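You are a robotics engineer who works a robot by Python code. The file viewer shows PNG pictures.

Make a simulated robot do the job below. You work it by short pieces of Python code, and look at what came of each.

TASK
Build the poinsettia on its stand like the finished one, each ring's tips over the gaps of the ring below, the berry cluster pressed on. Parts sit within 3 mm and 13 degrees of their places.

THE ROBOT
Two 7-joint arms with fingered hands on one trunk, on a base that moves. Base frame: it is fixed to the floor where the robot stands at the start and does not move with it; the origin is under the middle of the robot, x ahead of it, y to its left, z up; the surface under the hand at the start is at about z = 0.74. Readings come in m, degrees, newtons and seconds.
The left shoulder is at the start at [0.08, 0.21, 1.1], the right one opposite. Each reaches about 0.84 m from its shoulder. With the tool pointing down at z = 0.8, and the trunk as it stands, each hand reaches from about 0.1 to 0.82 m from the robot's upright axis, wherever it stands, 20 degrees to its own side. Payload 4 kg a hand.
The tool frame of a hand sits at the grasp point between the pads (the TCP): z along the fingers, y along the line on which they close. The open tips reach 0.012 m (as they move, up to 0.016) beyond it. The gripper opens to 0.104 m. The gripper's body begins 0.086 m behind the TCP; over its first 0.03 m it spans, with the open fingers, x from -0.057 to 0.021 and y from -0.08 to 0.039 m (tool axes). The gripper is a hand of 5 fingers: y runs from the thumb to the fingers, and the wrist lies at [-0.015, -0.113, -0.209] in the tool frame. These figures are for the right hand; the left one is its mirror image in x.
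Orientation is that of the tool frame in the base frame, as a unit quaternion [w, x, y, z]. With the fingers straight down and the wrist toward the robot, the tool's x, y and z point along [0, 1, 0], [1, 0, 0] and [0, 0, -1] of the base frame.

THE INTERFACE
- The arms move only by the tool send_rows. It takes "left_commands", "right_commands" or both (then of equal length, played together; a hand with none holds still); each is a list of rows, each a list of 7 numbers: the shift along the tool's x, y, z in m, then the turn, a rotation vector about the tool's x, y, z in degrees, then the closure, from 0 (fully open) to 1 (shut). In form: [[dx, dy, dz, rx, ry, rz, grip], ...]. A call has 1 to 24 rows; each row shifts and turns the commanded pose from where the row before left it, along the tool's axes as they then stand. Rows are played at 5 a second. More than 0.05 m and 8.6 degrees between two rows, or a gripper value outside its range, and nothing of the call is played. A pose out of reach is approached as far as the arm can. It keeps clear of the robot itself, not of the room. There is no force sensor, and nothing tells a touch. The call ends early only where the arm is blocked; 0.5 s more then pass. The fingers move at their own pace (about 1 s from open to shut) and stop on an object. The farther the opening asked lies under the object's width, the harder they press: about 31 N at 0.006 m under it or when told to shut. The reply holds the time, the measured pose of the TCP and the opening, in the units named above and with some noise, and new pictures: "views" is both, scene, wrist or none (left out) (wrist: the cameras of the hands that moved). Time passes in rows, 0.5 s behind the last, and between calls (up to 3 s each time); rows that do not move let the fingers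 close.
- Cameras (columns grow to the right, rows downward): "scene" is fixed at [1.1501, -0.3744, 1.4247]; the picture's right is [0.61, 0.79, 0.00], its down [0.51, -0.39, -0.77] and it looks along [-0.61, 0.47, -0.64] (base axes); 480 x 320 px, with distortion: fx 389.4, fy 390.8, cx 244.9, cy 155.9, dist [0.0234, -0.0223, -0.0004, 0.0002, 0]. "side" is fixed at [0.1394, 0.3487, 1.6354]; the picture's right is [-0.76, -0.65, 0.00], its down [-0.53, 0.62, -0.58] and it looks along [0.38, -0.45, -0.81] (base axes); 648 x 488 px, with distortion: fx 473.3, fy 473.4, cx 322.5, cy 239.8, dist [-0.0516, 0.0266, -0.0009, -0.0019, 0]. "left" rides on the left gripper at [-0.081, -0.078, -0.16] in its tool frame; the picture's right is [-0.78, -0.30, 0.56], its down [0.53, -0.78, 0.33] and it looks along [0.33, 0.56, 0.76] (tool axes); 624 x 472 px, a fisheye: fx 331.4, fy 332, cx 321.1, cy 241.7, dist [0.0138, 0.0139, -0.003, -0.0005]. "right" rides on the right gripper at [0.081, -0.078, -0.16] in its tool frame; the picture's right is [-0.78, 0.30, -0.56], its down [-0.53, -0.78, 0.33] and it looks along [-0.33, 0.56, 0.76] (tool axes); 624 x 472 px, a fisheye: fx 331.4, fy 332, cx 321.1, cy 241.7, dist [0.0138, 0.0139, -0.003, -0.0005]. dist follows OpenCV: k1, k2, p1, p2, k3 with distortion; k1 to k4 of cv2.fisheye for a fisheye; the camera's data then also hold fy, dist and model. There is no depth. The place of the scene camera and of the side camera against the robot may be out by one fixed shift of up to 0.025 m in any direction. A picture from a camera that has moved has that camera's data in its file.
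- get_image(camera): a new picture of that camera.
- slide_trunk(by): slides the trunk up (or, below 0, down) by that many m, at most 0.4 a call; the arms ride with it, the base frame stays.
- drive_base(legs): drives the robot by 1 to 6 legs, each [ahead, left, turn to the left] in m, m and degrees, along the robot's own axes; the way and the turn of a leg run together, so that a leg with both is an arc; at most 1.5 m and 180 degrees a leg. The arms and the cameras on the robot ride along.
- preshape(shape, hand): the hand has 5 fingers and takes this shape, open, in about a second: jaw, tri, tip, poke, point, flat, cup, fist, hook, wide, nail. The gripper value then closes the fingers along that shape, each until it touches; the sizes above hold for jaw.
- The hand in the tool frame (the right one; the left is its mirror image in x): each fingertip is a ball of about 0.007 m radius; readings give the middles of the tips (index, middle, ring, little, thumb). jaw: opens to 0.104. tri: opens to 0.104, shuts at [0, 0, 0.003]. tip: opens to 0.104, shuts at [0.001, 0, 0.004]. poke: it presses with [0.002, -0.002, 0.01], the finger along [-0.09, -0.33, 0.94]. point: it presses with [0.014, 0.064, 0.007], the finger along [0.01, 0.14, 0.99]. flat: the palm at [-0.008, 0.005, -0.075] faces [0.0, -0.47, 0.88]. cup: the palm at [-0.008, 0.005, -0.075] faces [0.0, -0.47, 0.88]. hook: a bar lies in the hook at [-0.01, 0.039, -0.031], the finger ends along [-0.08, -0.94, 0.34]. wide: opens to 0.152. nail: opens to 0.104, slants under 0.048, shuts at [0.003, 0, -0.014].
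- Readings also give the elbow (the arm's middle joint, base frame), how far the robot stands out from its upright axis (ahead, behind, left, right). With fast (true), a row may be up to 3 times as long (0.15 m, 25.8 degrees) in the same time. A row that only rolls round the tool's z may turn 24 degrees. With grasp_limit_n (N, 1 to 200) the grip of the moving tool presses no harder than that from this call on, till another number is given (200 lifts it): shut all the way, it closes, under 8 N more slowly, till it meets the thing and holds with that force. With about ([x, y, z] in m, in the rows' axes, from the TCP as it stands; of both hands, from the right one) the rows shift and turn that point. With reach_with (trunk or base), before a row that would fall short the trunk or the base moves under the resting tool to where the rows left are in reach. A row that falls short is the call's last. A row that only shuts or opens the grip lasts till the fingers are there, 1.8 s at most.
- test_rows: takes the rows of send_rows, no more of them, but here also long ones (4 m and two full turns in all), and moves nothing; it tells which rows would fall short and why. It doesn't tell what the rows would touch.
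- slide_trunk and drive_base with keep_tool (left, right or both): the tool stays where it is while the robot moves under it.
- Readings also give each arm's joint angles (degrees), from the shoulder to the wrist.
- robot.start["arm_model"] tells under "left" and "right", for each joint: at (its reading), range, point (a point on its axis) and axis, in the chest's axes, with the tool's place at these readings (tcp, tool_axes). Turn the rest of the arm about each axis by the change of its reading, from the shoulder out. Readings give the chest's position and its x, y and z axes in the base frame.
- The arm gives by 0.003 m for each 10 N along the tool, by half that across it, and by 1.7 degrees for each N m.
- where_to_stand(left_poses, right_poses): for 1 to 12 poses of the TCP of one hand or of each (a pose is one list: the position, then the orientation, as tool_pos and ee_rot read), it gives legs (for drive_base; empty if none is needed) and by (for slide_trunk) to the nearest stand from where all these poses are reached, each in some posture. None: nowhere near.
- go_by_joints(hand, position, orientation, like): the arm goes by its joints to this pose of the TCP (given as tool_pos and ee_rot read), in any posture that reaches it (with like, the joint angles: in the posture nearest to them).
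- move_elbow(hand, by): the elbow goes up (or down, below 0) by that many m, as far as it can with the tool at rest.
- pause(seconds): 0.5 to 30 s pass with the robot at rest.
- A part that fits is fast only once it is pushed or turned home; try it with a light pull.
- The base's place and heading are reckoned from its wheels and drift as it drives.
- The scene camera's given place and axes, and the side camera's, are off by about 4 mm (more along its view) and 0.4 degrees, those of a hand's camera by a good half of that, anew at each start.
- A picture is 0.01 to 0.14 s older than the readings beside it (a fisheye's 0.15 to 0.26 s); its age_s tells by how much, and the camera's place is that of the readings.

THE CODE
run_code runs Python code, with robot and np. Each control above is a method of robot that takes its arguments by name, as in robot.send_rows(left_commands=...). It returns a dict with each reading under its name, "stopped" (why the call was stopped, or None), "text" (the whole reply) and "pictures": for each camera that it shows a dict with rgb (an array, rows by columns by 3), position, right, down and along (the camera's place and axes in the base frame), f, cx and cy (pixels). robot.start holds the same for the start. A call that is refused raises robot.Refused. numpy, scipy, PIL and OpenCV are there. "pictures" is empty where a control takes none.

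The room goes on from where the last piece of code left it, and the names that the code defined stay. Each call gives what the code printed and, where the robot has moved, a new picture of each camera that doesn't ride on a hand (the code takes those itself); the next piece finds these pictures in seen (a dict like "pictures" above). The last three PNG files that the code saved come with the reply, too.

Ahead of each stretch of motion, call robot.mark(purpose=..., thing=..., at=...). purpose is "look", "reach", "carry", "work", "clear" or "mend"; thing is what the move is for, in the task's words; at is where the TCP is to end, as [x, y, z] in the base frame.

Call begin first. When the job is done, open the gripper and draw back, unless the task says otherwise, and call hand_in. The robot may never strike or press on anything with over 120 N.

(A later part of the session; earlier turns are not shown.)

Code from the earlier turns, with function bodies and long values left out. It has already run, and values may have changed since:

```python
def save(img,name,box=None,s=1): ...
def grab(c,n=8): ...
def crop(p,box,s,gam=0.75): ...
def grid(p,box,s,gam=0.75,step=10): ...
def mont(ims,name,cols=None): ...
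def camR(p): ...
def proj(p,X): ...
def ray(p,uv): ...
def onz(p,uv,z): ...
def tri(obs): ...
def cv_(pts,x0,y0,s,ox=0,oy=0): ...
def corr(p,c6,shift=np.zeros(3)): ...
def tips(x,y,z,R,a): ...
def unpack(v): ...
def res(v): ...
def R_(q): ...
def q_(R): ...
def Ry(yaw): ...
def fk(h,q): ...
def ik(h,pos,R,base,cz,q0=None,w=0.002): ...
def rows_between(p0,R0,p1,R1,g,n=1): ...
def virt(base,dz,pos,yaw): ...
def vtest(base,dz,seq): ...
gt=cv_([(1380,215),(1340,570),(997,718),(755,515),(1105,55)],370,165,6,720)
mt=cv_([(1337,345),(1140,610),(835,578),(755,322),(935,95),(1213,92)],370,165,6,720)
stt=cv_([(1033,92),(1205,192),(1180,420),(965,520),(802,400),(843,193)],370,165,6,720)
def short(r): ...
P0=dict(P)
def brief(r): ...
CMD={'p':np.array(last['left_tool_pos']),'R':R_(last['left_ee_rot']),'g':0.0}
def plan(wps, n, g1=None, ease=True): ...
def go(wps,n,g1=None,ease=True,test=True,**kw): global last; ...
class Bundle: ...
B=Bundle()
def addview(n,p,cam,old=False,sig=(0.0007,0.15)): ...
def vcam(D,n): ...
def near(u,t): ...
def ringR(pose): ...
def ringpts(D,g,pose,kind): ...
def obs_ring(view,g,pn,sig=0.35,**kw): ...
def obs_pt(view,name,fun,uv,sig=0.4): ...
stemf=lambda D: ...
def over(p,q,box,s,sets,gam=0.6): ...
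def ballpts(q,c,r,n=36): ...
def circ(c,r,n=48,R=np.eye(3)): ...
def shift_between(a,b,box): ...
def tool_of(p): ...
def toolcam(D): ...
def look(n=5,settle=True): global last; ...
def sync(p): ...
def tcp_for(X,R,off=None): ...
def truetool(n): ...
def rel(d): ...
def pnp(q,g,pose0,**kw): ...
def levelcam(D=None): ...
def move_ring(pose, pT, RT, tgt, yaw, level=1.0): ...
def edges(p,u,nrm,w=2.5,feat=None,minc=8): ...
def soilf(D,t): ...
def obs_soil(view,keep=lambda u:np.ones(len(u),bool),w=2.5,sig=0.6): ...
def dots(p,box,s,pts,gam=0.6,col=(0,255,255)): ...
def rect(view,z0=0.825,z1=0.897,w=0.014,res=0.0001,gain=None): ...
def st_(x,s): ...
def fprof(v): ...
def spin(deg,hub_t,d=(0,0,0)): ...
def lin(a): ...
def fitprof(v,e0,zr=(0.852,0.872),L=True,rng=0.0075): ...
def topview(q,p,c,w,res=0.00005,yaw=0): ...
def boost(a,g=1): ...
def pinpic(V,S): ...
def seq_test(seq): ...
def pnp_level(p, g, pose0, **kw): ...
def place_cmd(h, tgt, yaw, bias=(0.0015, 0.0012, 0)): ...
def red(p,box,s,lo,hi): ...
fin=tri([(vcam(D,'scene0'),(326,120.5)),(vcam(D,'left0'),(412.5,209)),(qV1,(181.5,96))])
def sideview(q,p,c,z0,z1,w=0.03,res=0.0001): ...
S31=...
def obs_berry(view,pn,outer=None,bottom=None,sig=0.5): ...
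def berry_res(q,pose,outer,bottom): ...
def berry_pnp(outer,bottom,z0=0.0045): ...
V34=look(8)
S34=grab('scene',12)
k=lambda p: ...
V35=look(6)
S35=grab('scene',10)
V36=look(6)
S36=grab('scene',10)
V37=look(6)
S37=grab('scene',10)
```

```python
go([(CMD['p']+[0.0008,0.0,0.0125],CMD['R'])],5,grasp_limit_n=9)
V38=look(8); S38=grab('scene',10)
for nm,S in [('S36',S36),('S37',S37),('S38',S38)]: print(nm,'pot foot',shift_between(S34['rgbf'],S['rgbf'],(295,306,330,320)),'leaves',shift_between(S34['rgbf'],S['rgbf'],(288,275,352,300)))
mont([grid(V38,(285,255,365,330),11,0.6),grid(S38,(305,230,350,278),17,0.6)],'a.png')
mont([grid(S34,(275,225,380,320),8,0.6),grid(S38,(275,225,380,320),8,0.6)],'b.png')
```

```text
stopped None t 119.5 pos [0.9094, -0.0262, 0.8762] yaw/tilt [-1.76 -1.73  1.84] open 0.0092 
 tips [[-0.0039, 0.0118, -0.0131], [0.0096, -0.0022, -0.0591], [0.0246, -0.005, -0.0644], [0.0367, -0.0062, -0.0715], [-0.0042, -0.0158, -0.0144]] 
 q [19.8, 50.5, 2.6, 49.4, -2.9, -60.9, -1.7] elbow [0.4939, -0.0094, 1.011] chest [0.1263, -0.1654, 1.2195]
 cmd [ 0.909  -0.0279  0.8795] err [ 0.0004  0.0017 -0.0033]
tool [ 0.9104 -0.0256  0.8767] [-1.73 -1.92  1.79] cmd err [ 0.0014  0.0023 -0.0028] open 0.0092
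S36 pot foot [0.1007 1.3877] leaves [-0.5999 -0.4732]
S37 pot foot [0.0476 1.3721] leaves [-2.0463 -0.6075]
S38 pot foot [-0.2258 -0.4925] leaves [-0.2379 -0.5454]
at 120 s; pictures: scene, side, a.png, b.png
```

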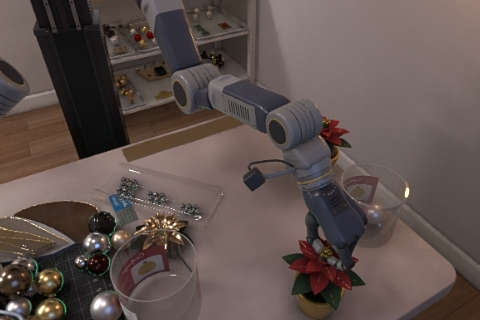

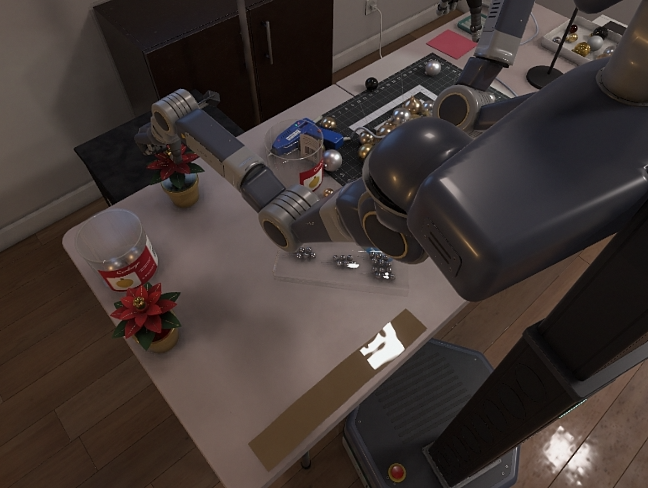

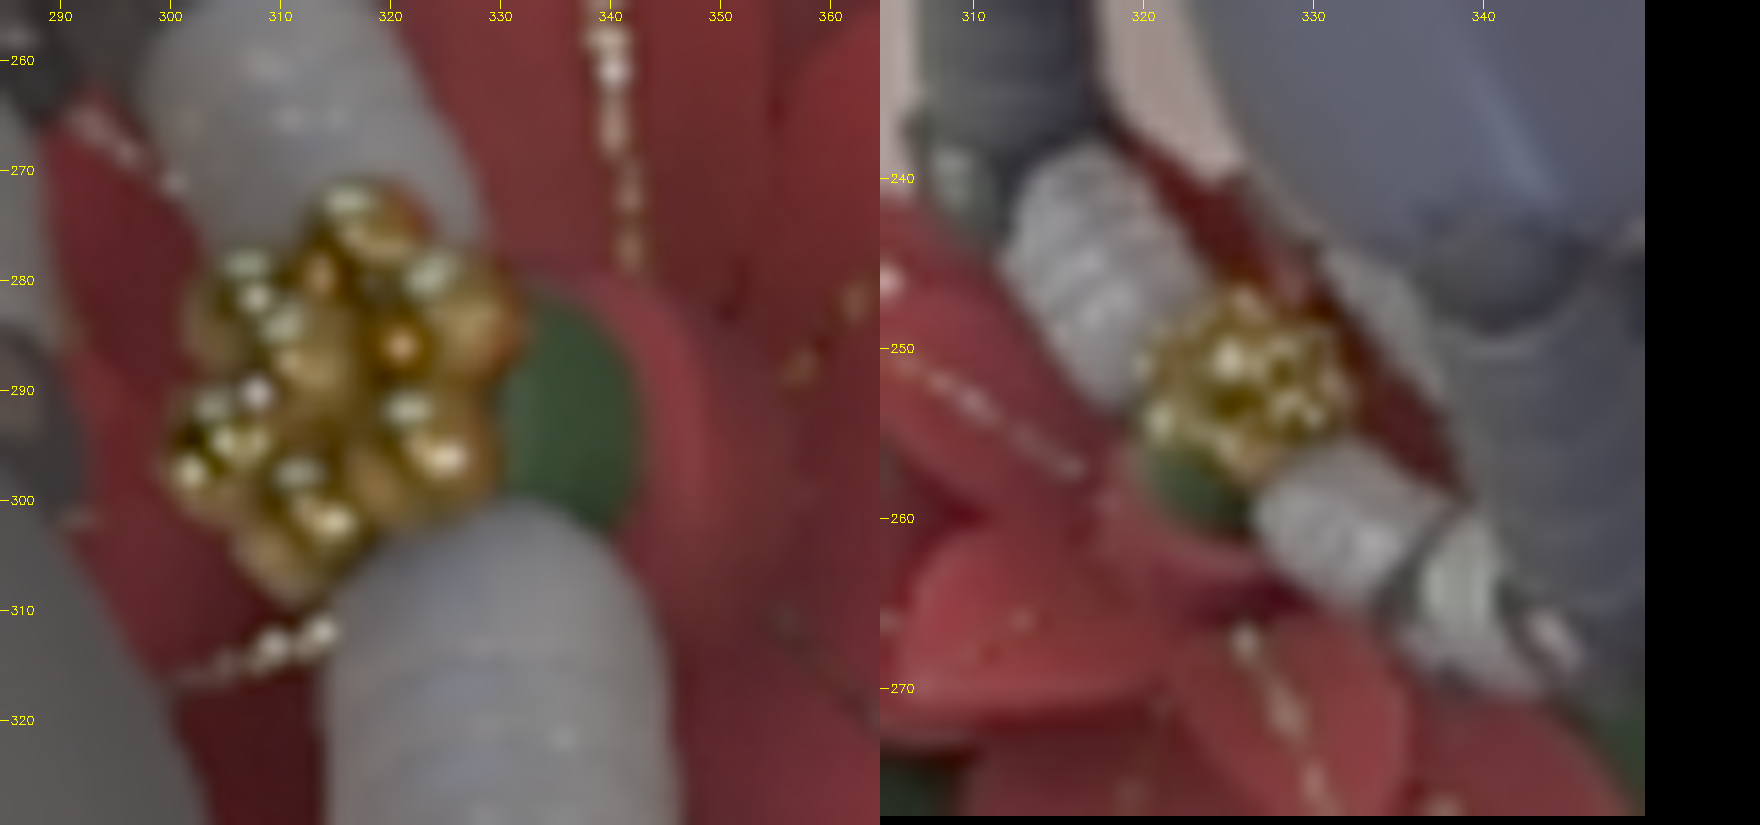

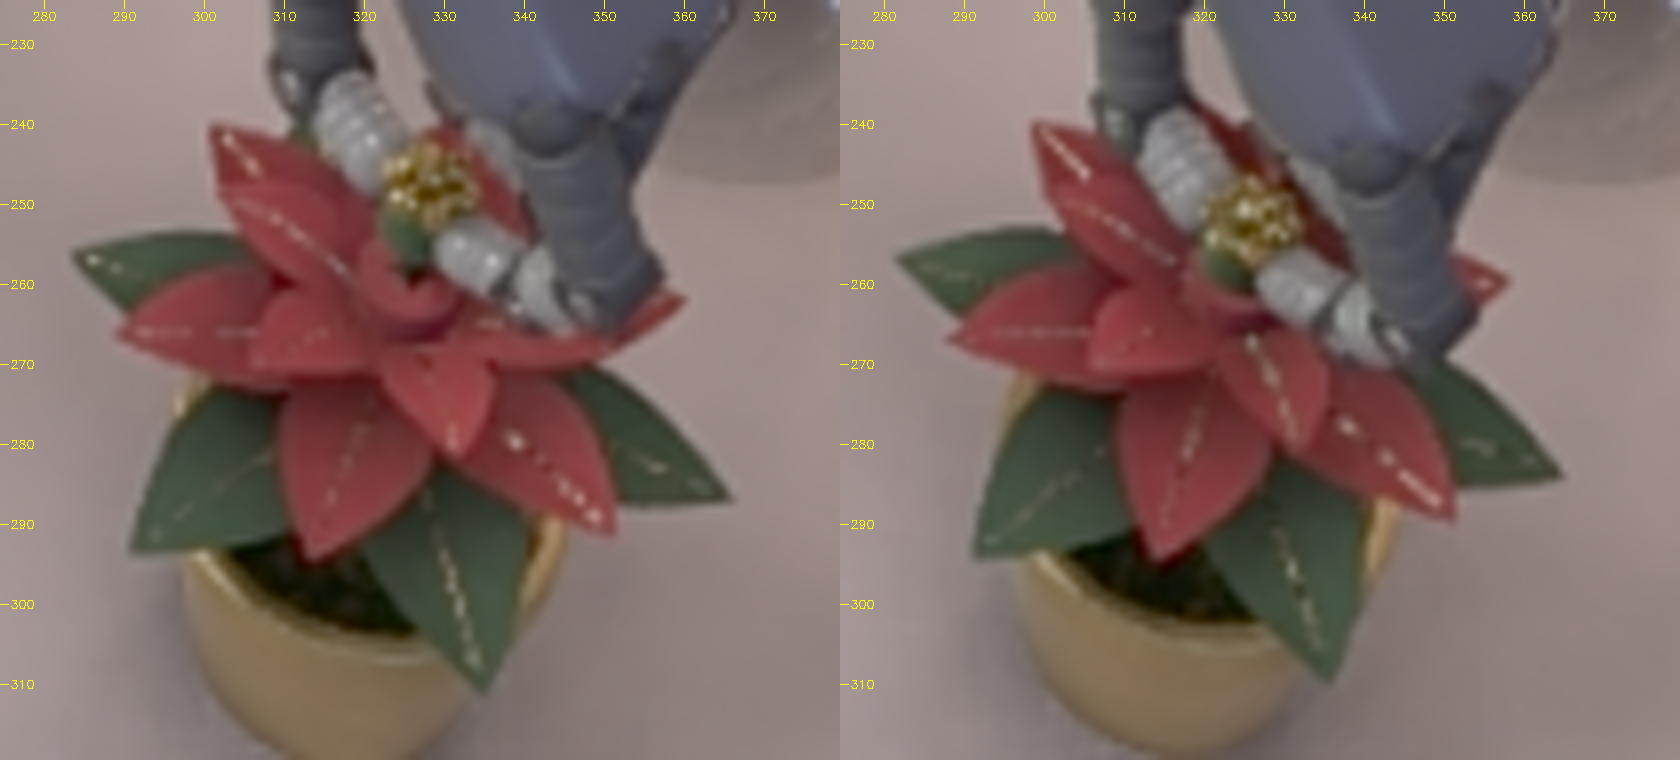

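```python
robot.mark(purpose='clear',thing='berry cluster',at=[0.90,-0.027,0.92])
go([(CMD['p']+[0,0,-0.003],CMD['R'])],2)
go([(CMD['p'],CMD['R'])],1,0.68,test=False,grasp_limit_n=20)
p0=CMD['p'].copy(); R0=CMD['R']
go([(p0+[0,0,0.012],R0),(p0+[-0.004,0,0.045],Ry(-2))],5)
V39=look(8); S39=grab('scene',10)
mont([grid(V39,(280,200,490,430),5,0.6)],'a.png')
mont([grid(S39,(275,215,380,320),9,0.6)],'b.png')
```

```text
stopped None t 120.7 pos [0.9093, -0.0264, 0.8764] yaw/tilt [-1.75 -2.05  1.83] open 0.0093 
 tips [[-0.0039, 0.0118, -0.0131], [0.0096, -0.0022, -0.0591], [0.0246, -0.005, -0.0644], [0.0367, -0.0062, -0.0715], [-0.0042, -0.0158, -0.0144]] 
 q [19.7, 50.4, 2.6, 49.5, -2.9, -60.6, -1.6] elbow [0.4935, -0.0127, 1.0118] chest [0.1255, -0.1639, 1.2187]
 cmd [ 0.909  -0.0279  0.8765] err [ 0.0003  0.0015 -0.0001]
stopped None t 122.2 pos [0.9089, -0.0266, 0.8758] yaw/tilt [-1.67 -1.89  1.84] open 0.0342 
 tips [[-0.0021, 0.0241, -0.0139], [0.0095, -0.003, -0.0481], [0.0255, -0.0071, -0.0588], [0.0364, -0.0075, -0.0627], [-0.0015, -0.0246, -0.015]] 
 q [19.8, 50.4, 2.6, 49.4, -2.9, -60.7, -1.6] elbow [0.4935, -0.0127, 1.0118] chest [0.1253, -0.1641, 1.2187]
 cmd [ 0.909  -0.0279  0.8765] err [-0.0001  0.0013 -0.0007]
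stopped None t 123.7 pos [0.9049, -0.0257, 0.9208] yaw/tilt [-1.78 -0.08 -0.08] open 0.0343 
 tips [[-0.0021, 0.0241, -0.0139], [0.0089, -0.0028, -0.0466], [0.0243, -0.0066, -0.055], [0.0378, -0.0073, -0.0619], [-0.0015, -0.0246, -0.015]] 
 q [20.1, 54.1, 3.5, 52.4, -1.3, -69.2, -2.4] elbow [0.5062, -0.0131, 1.0266] chest [0.1253, -0.164, 1.2187]
 cmd [ 0.905  -0.0279  0.9215] err [-0.0001  0.0022 -0.0007]
tool [ 0.9056 -0.0264  0.92  ] [-1.79 -0.07 -0.19] cmd err [ 0.0005  0.0015 -0.0015] open 0.0343
at 124 s; pictures: scene, side, a.png, b.png
```

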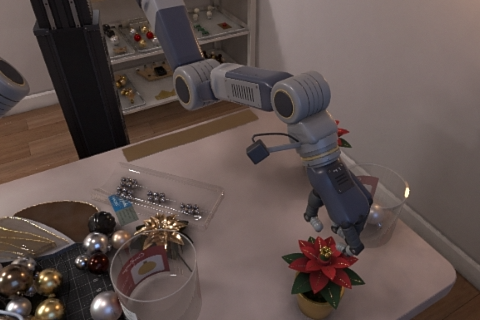

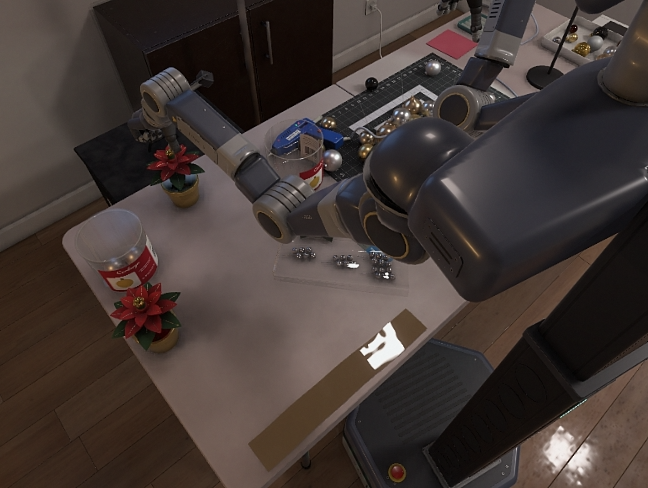

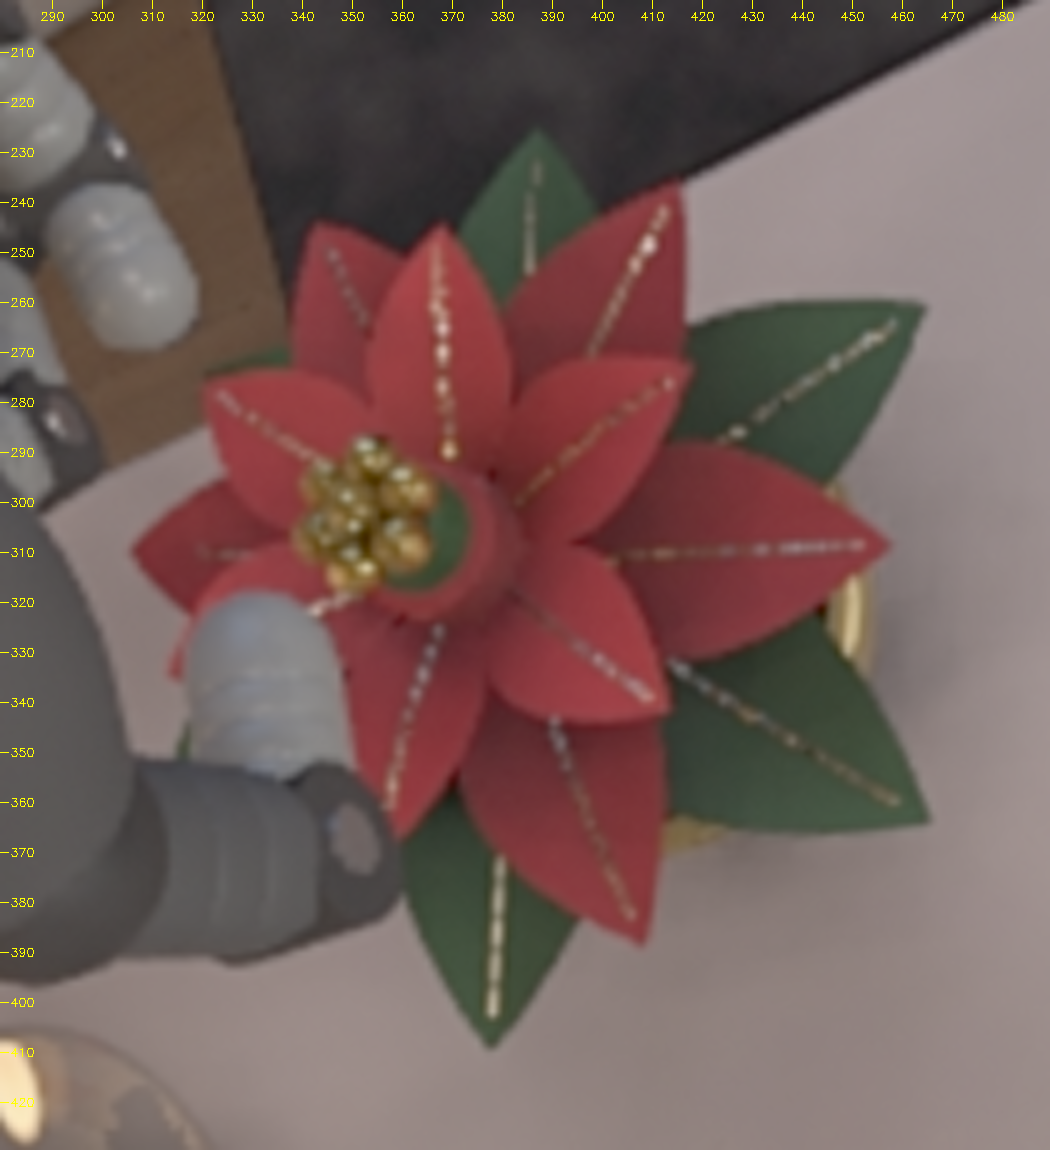

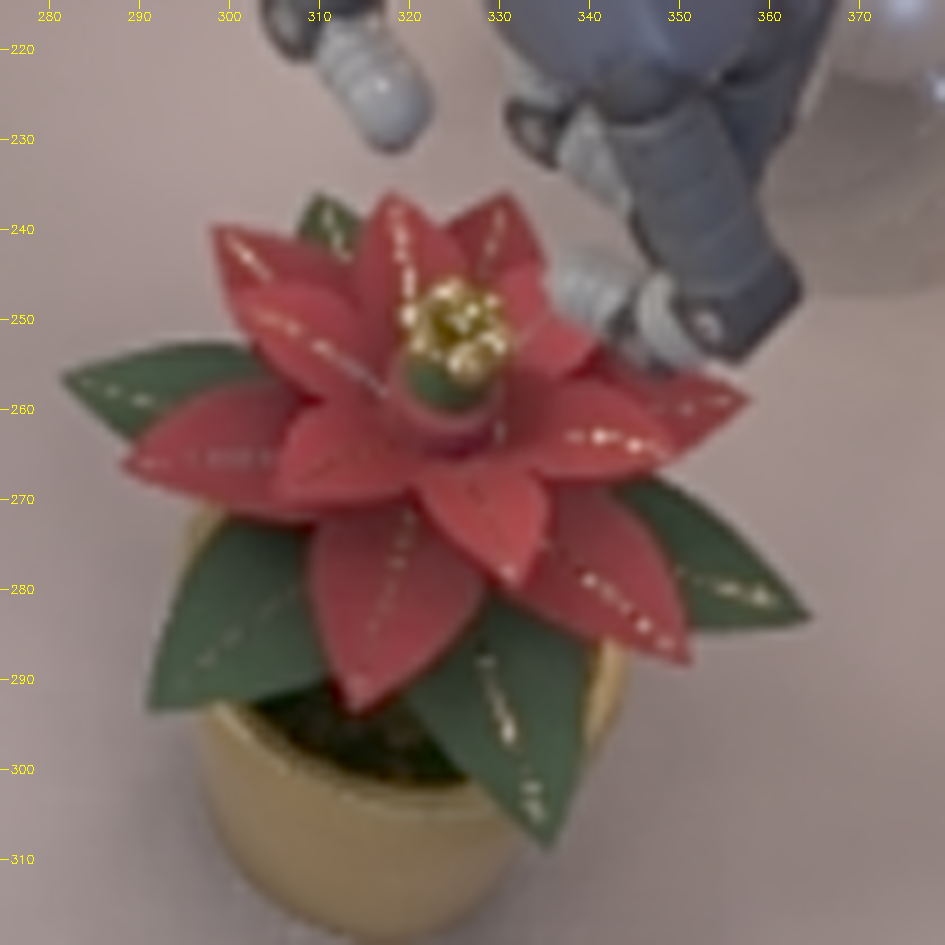

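```python
addview('V39',V39,'left',sig=(0.0009,0.15)); addview('S39',S39,'scene',True)
for g in 'GMS': B.add('f_'+g,np.r_[0.906,-0.0305,B.par['s4_'+g][2],B.par['s4_'+g][3]+3,0,0])
B.add('f_B',[0.906,-0.0305,0.883,27,0,0],[1,1,1,100,0.03,0.03])
k=lambda p:cv_(p,280,200,5)
obs_ring('V39','G','f_G',tips=k([(538,126),(929,305),(932,823),(491,1053)]))
obs_ring('V39','M','f_M',tips=k([(316,221),(681,177),(895,544),(646,948),(129,551)]))
obs_ring('V39','S','f_S',tips=k([(444,222),(695,362),(672,713),(201,383)]),circ=k([(440,464),(482,490),(497,535),(480,585),(445,614),(410,621)]))
obs_berry('V39','f_B',k([(372,460),(413,491),(405,548),(353,570),(318,537),(324,486)]),k([(455,492),(471,525),(462,562),(438,586),(410,591)]))
k=lambda p:cv_(p,275,215,9)
obs_ring('S39','G','f_G',tips=k([(320,191),(58,378),(147,713),(551,853),(816,618)]))
obs_ring('S39','M','f_M',tips=k([(211,225),(508,189),(753,399),(692,666),(356,714),(119,466)]))
obs_ring('S39','S','f_S',sig=0.45,tips=k([(391,189),(516,589),(276,492)]))
obs_pt('S39','top',lambda D:D['f_B'][:3]+ringR(D['f_B'])[:,2]*D['g_B'][1],k([(455,331)]),0.3)
obs_berry('S39','f_B',None,k([(408,380),(425,402),(450,410),(478,402)]))
# the model
for g,z,a in (('G',0.854,22),('M',0.868,52),('S',0.882,22)): B.add('o_'+g,[0.644,0.2507,z,a])
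obs_ring('left0','G','o_G',0.5,tips=gt); obs_ring('left0','M','o_M',0.5,tips=mt); obs_ring('left0','S','o_S',0.5,tips=stt)
k=lambda p:cv_(p,155,60,8)
obs_ring('V1','G','o_G',0.6,tips=k([(1090,108),(928,688),(176,960),(752,90)])); obs_ring('V1','M','o_M',0.6,tips=k([(860,255),(468,832),(128,958)])); obs_ring('V1','S','o_S',0.6,tips=k([(456,68),(62,643),(172,722),(482,395)]))
B.solve(['f_G','f_M','f_S','f_B','v_V39','o_G','o_M','o_S'],quiet=True); B.show('f_G','f_M','f_S','f_B','o_G','o_M','o_S')
print({k:round(float(np.sqrt(np.mean(np.square(g(B.par))))),1) for k,g in B.fs[-15:]})
print('berry ring height mine',B.par['f_B'][2]+B.par['g_B'][1]-B.par['f_S'][2],'model',fin[0][2]-B.par['o_S'][2])
print('stand moved',B.par['f_G'][:2]-B.par['stem'][:2])
```

```text
f_G [ 0.907  -0.0292  0.8544 30.9229  0.0001 -0.0101] +- [0.0003 0.0005 0.0008 0.1601 0.008  0.0065]
f_M [ 0.9069 -0.0292  0.8686  0.0445 -0.0143  0.0007] +- [0.0003 0.0005 0.0008 0.1549 0.0062 0.0064]
f_S [ 0.9062 -0.0295  0.8823 28.8544 -0.0066 -0.0113] +- [0.0004 0.0005 0.0009 0.2414 0.0116 0.0108]
f_B [ 0.9065 -0.0295  0.8841 25.2226  0.007  -0.009 ] +- [0.0004 0.0005 0.0008 1.1821 0.0159 0.0156]
o_G [ 0.6443  0.2508  0.8528 22.1309] +- [0.0004 0.0002 0.0004 0.1839]
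o_M [ 0.6437  0.2506  0.8674 51.7099] +- [0.0004 0.0002 0.0004 0.2121]
o_S [ 0.6432  0.2503  0.8815 22.6775] +- [0.0004 0.0002 0.0004 0.2797]
{'V39:f_G': 0.6, 'V39:f_M': 0.5, 'V39:f_S': 1.4, 'V39:f_B': 0.6, 'S39:f_G': 0.4, 'S39:f_M': 0.8, 'S39:f_S': 1.2, 'S39:top': 1.3, 'S39:f_B': 0.6, 'left0:o_G': 1.1, 'left0:o_M': 0.6, 'left0:o_S': 0.8, 'V1:o_G': 0.6, 'V1:o_M': 0.4, 'V1:o_S': 0.9}
berry ring height mine 0.016349126760764943 model 0.015424110281640369
stand moved [-0.0025 -0.0045]
at 124 s; pictures: none, as the robot has not moved
```

```python
robot.mark(purpose='clear',thing='poinsettia',at=[0.70,0.02,1.0])
go([((0.875,-0.022,0.965),Ry(-3)),((0.70,0.02,1.0),Ry(-8))],10,0.0)
last=robot.pause(seconds=1.0)
S40=grab('scene',8); D40=grab('side',6)
print('flower shift',shift_between(S39['rgbf'],S40['rgbf'],(285,262,365,318)),'model shift',shift_between(P0['scene']['rgbf'],S31['rgbf'],(297,115,352,180)))
mont([crop(S40,(0,0,480,320),2),crop(P0['scene'],(0,0,480,320),2)],'a.png')
mont([crop(S40,(275,225,380,320),7,0.6),crop(P0['scene'],(285,105,360,185),8,0.6)],'b.png')
```

```text
stopped None t 126.7 pos [0.7023, 0.0197, 1.0001] yaw/tilt [-7.87 -0.08 -0.09] open 0.1037 
 tips [[-0.0001, 0.0581, 0.0022], [0.0089, -0.0028, -0.0466], [0.0243, -0.0066, -0.055], [0.0378, -0.0073, -0.0619], [-0.0005, -0.0598, 0.0025]] 
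 q [27.2, 34.2, 5.6, 108.7, 8.2, -107.1, -13.3] elbow [0.4276, 0.0122, 0.9602] chest [0.1239, -0.1644, 1.2197]
 cmd [0.7  0.02 1.  ] err [ 0.0023 -0.0003  0.0001]
flower shift [-0.0853  0.0384] model shift [-0.1217  0.0106]
at 128 s; pictures: scene, side, a.png, b.png
```

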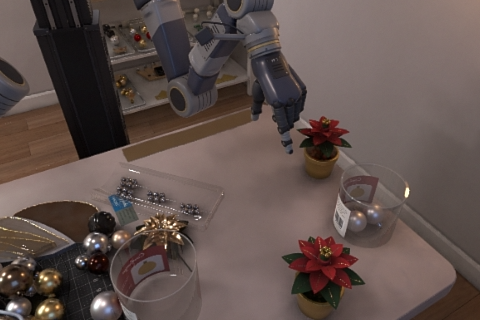

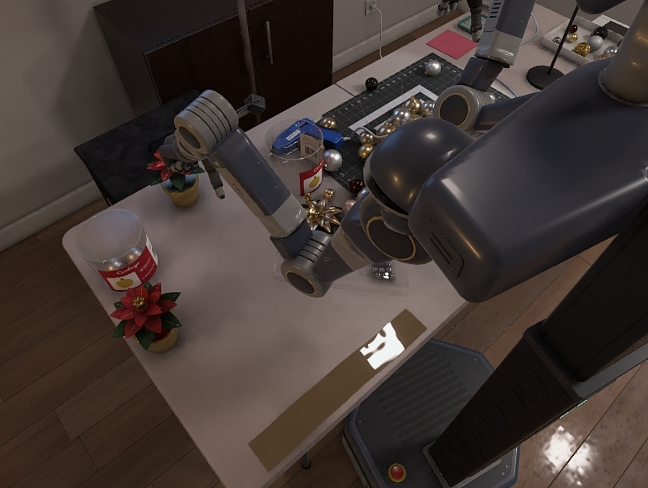

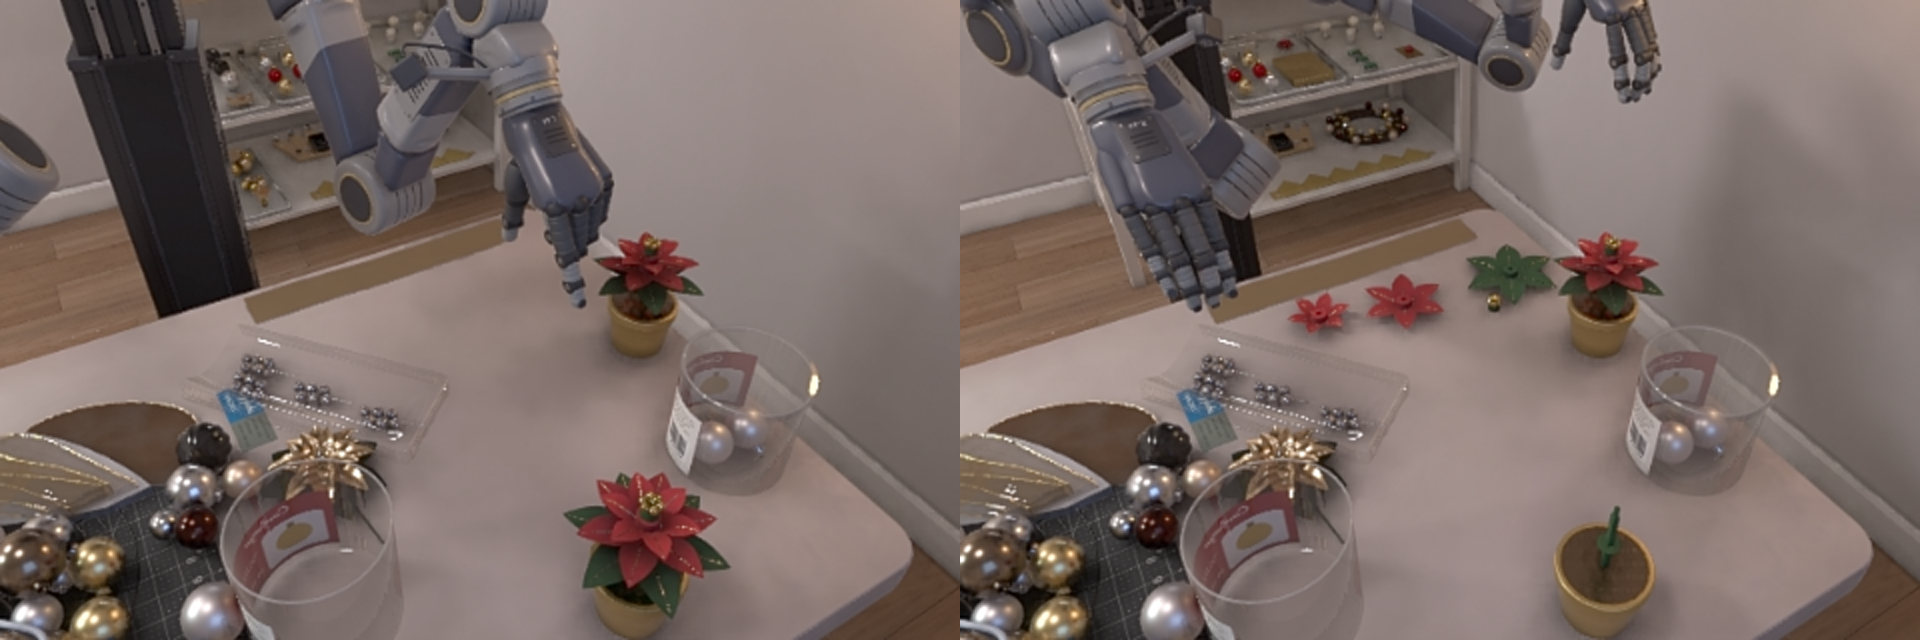

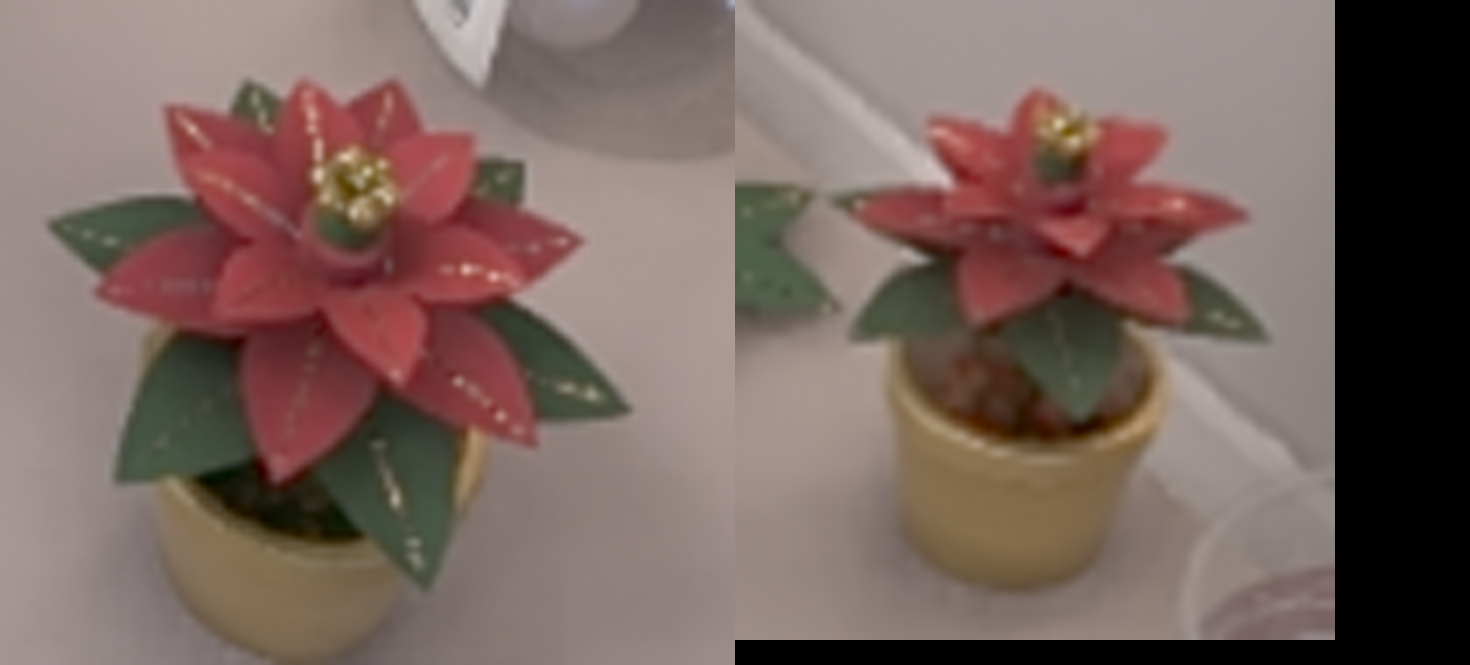

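Request:
hand_in()

```text
Handed in.
```

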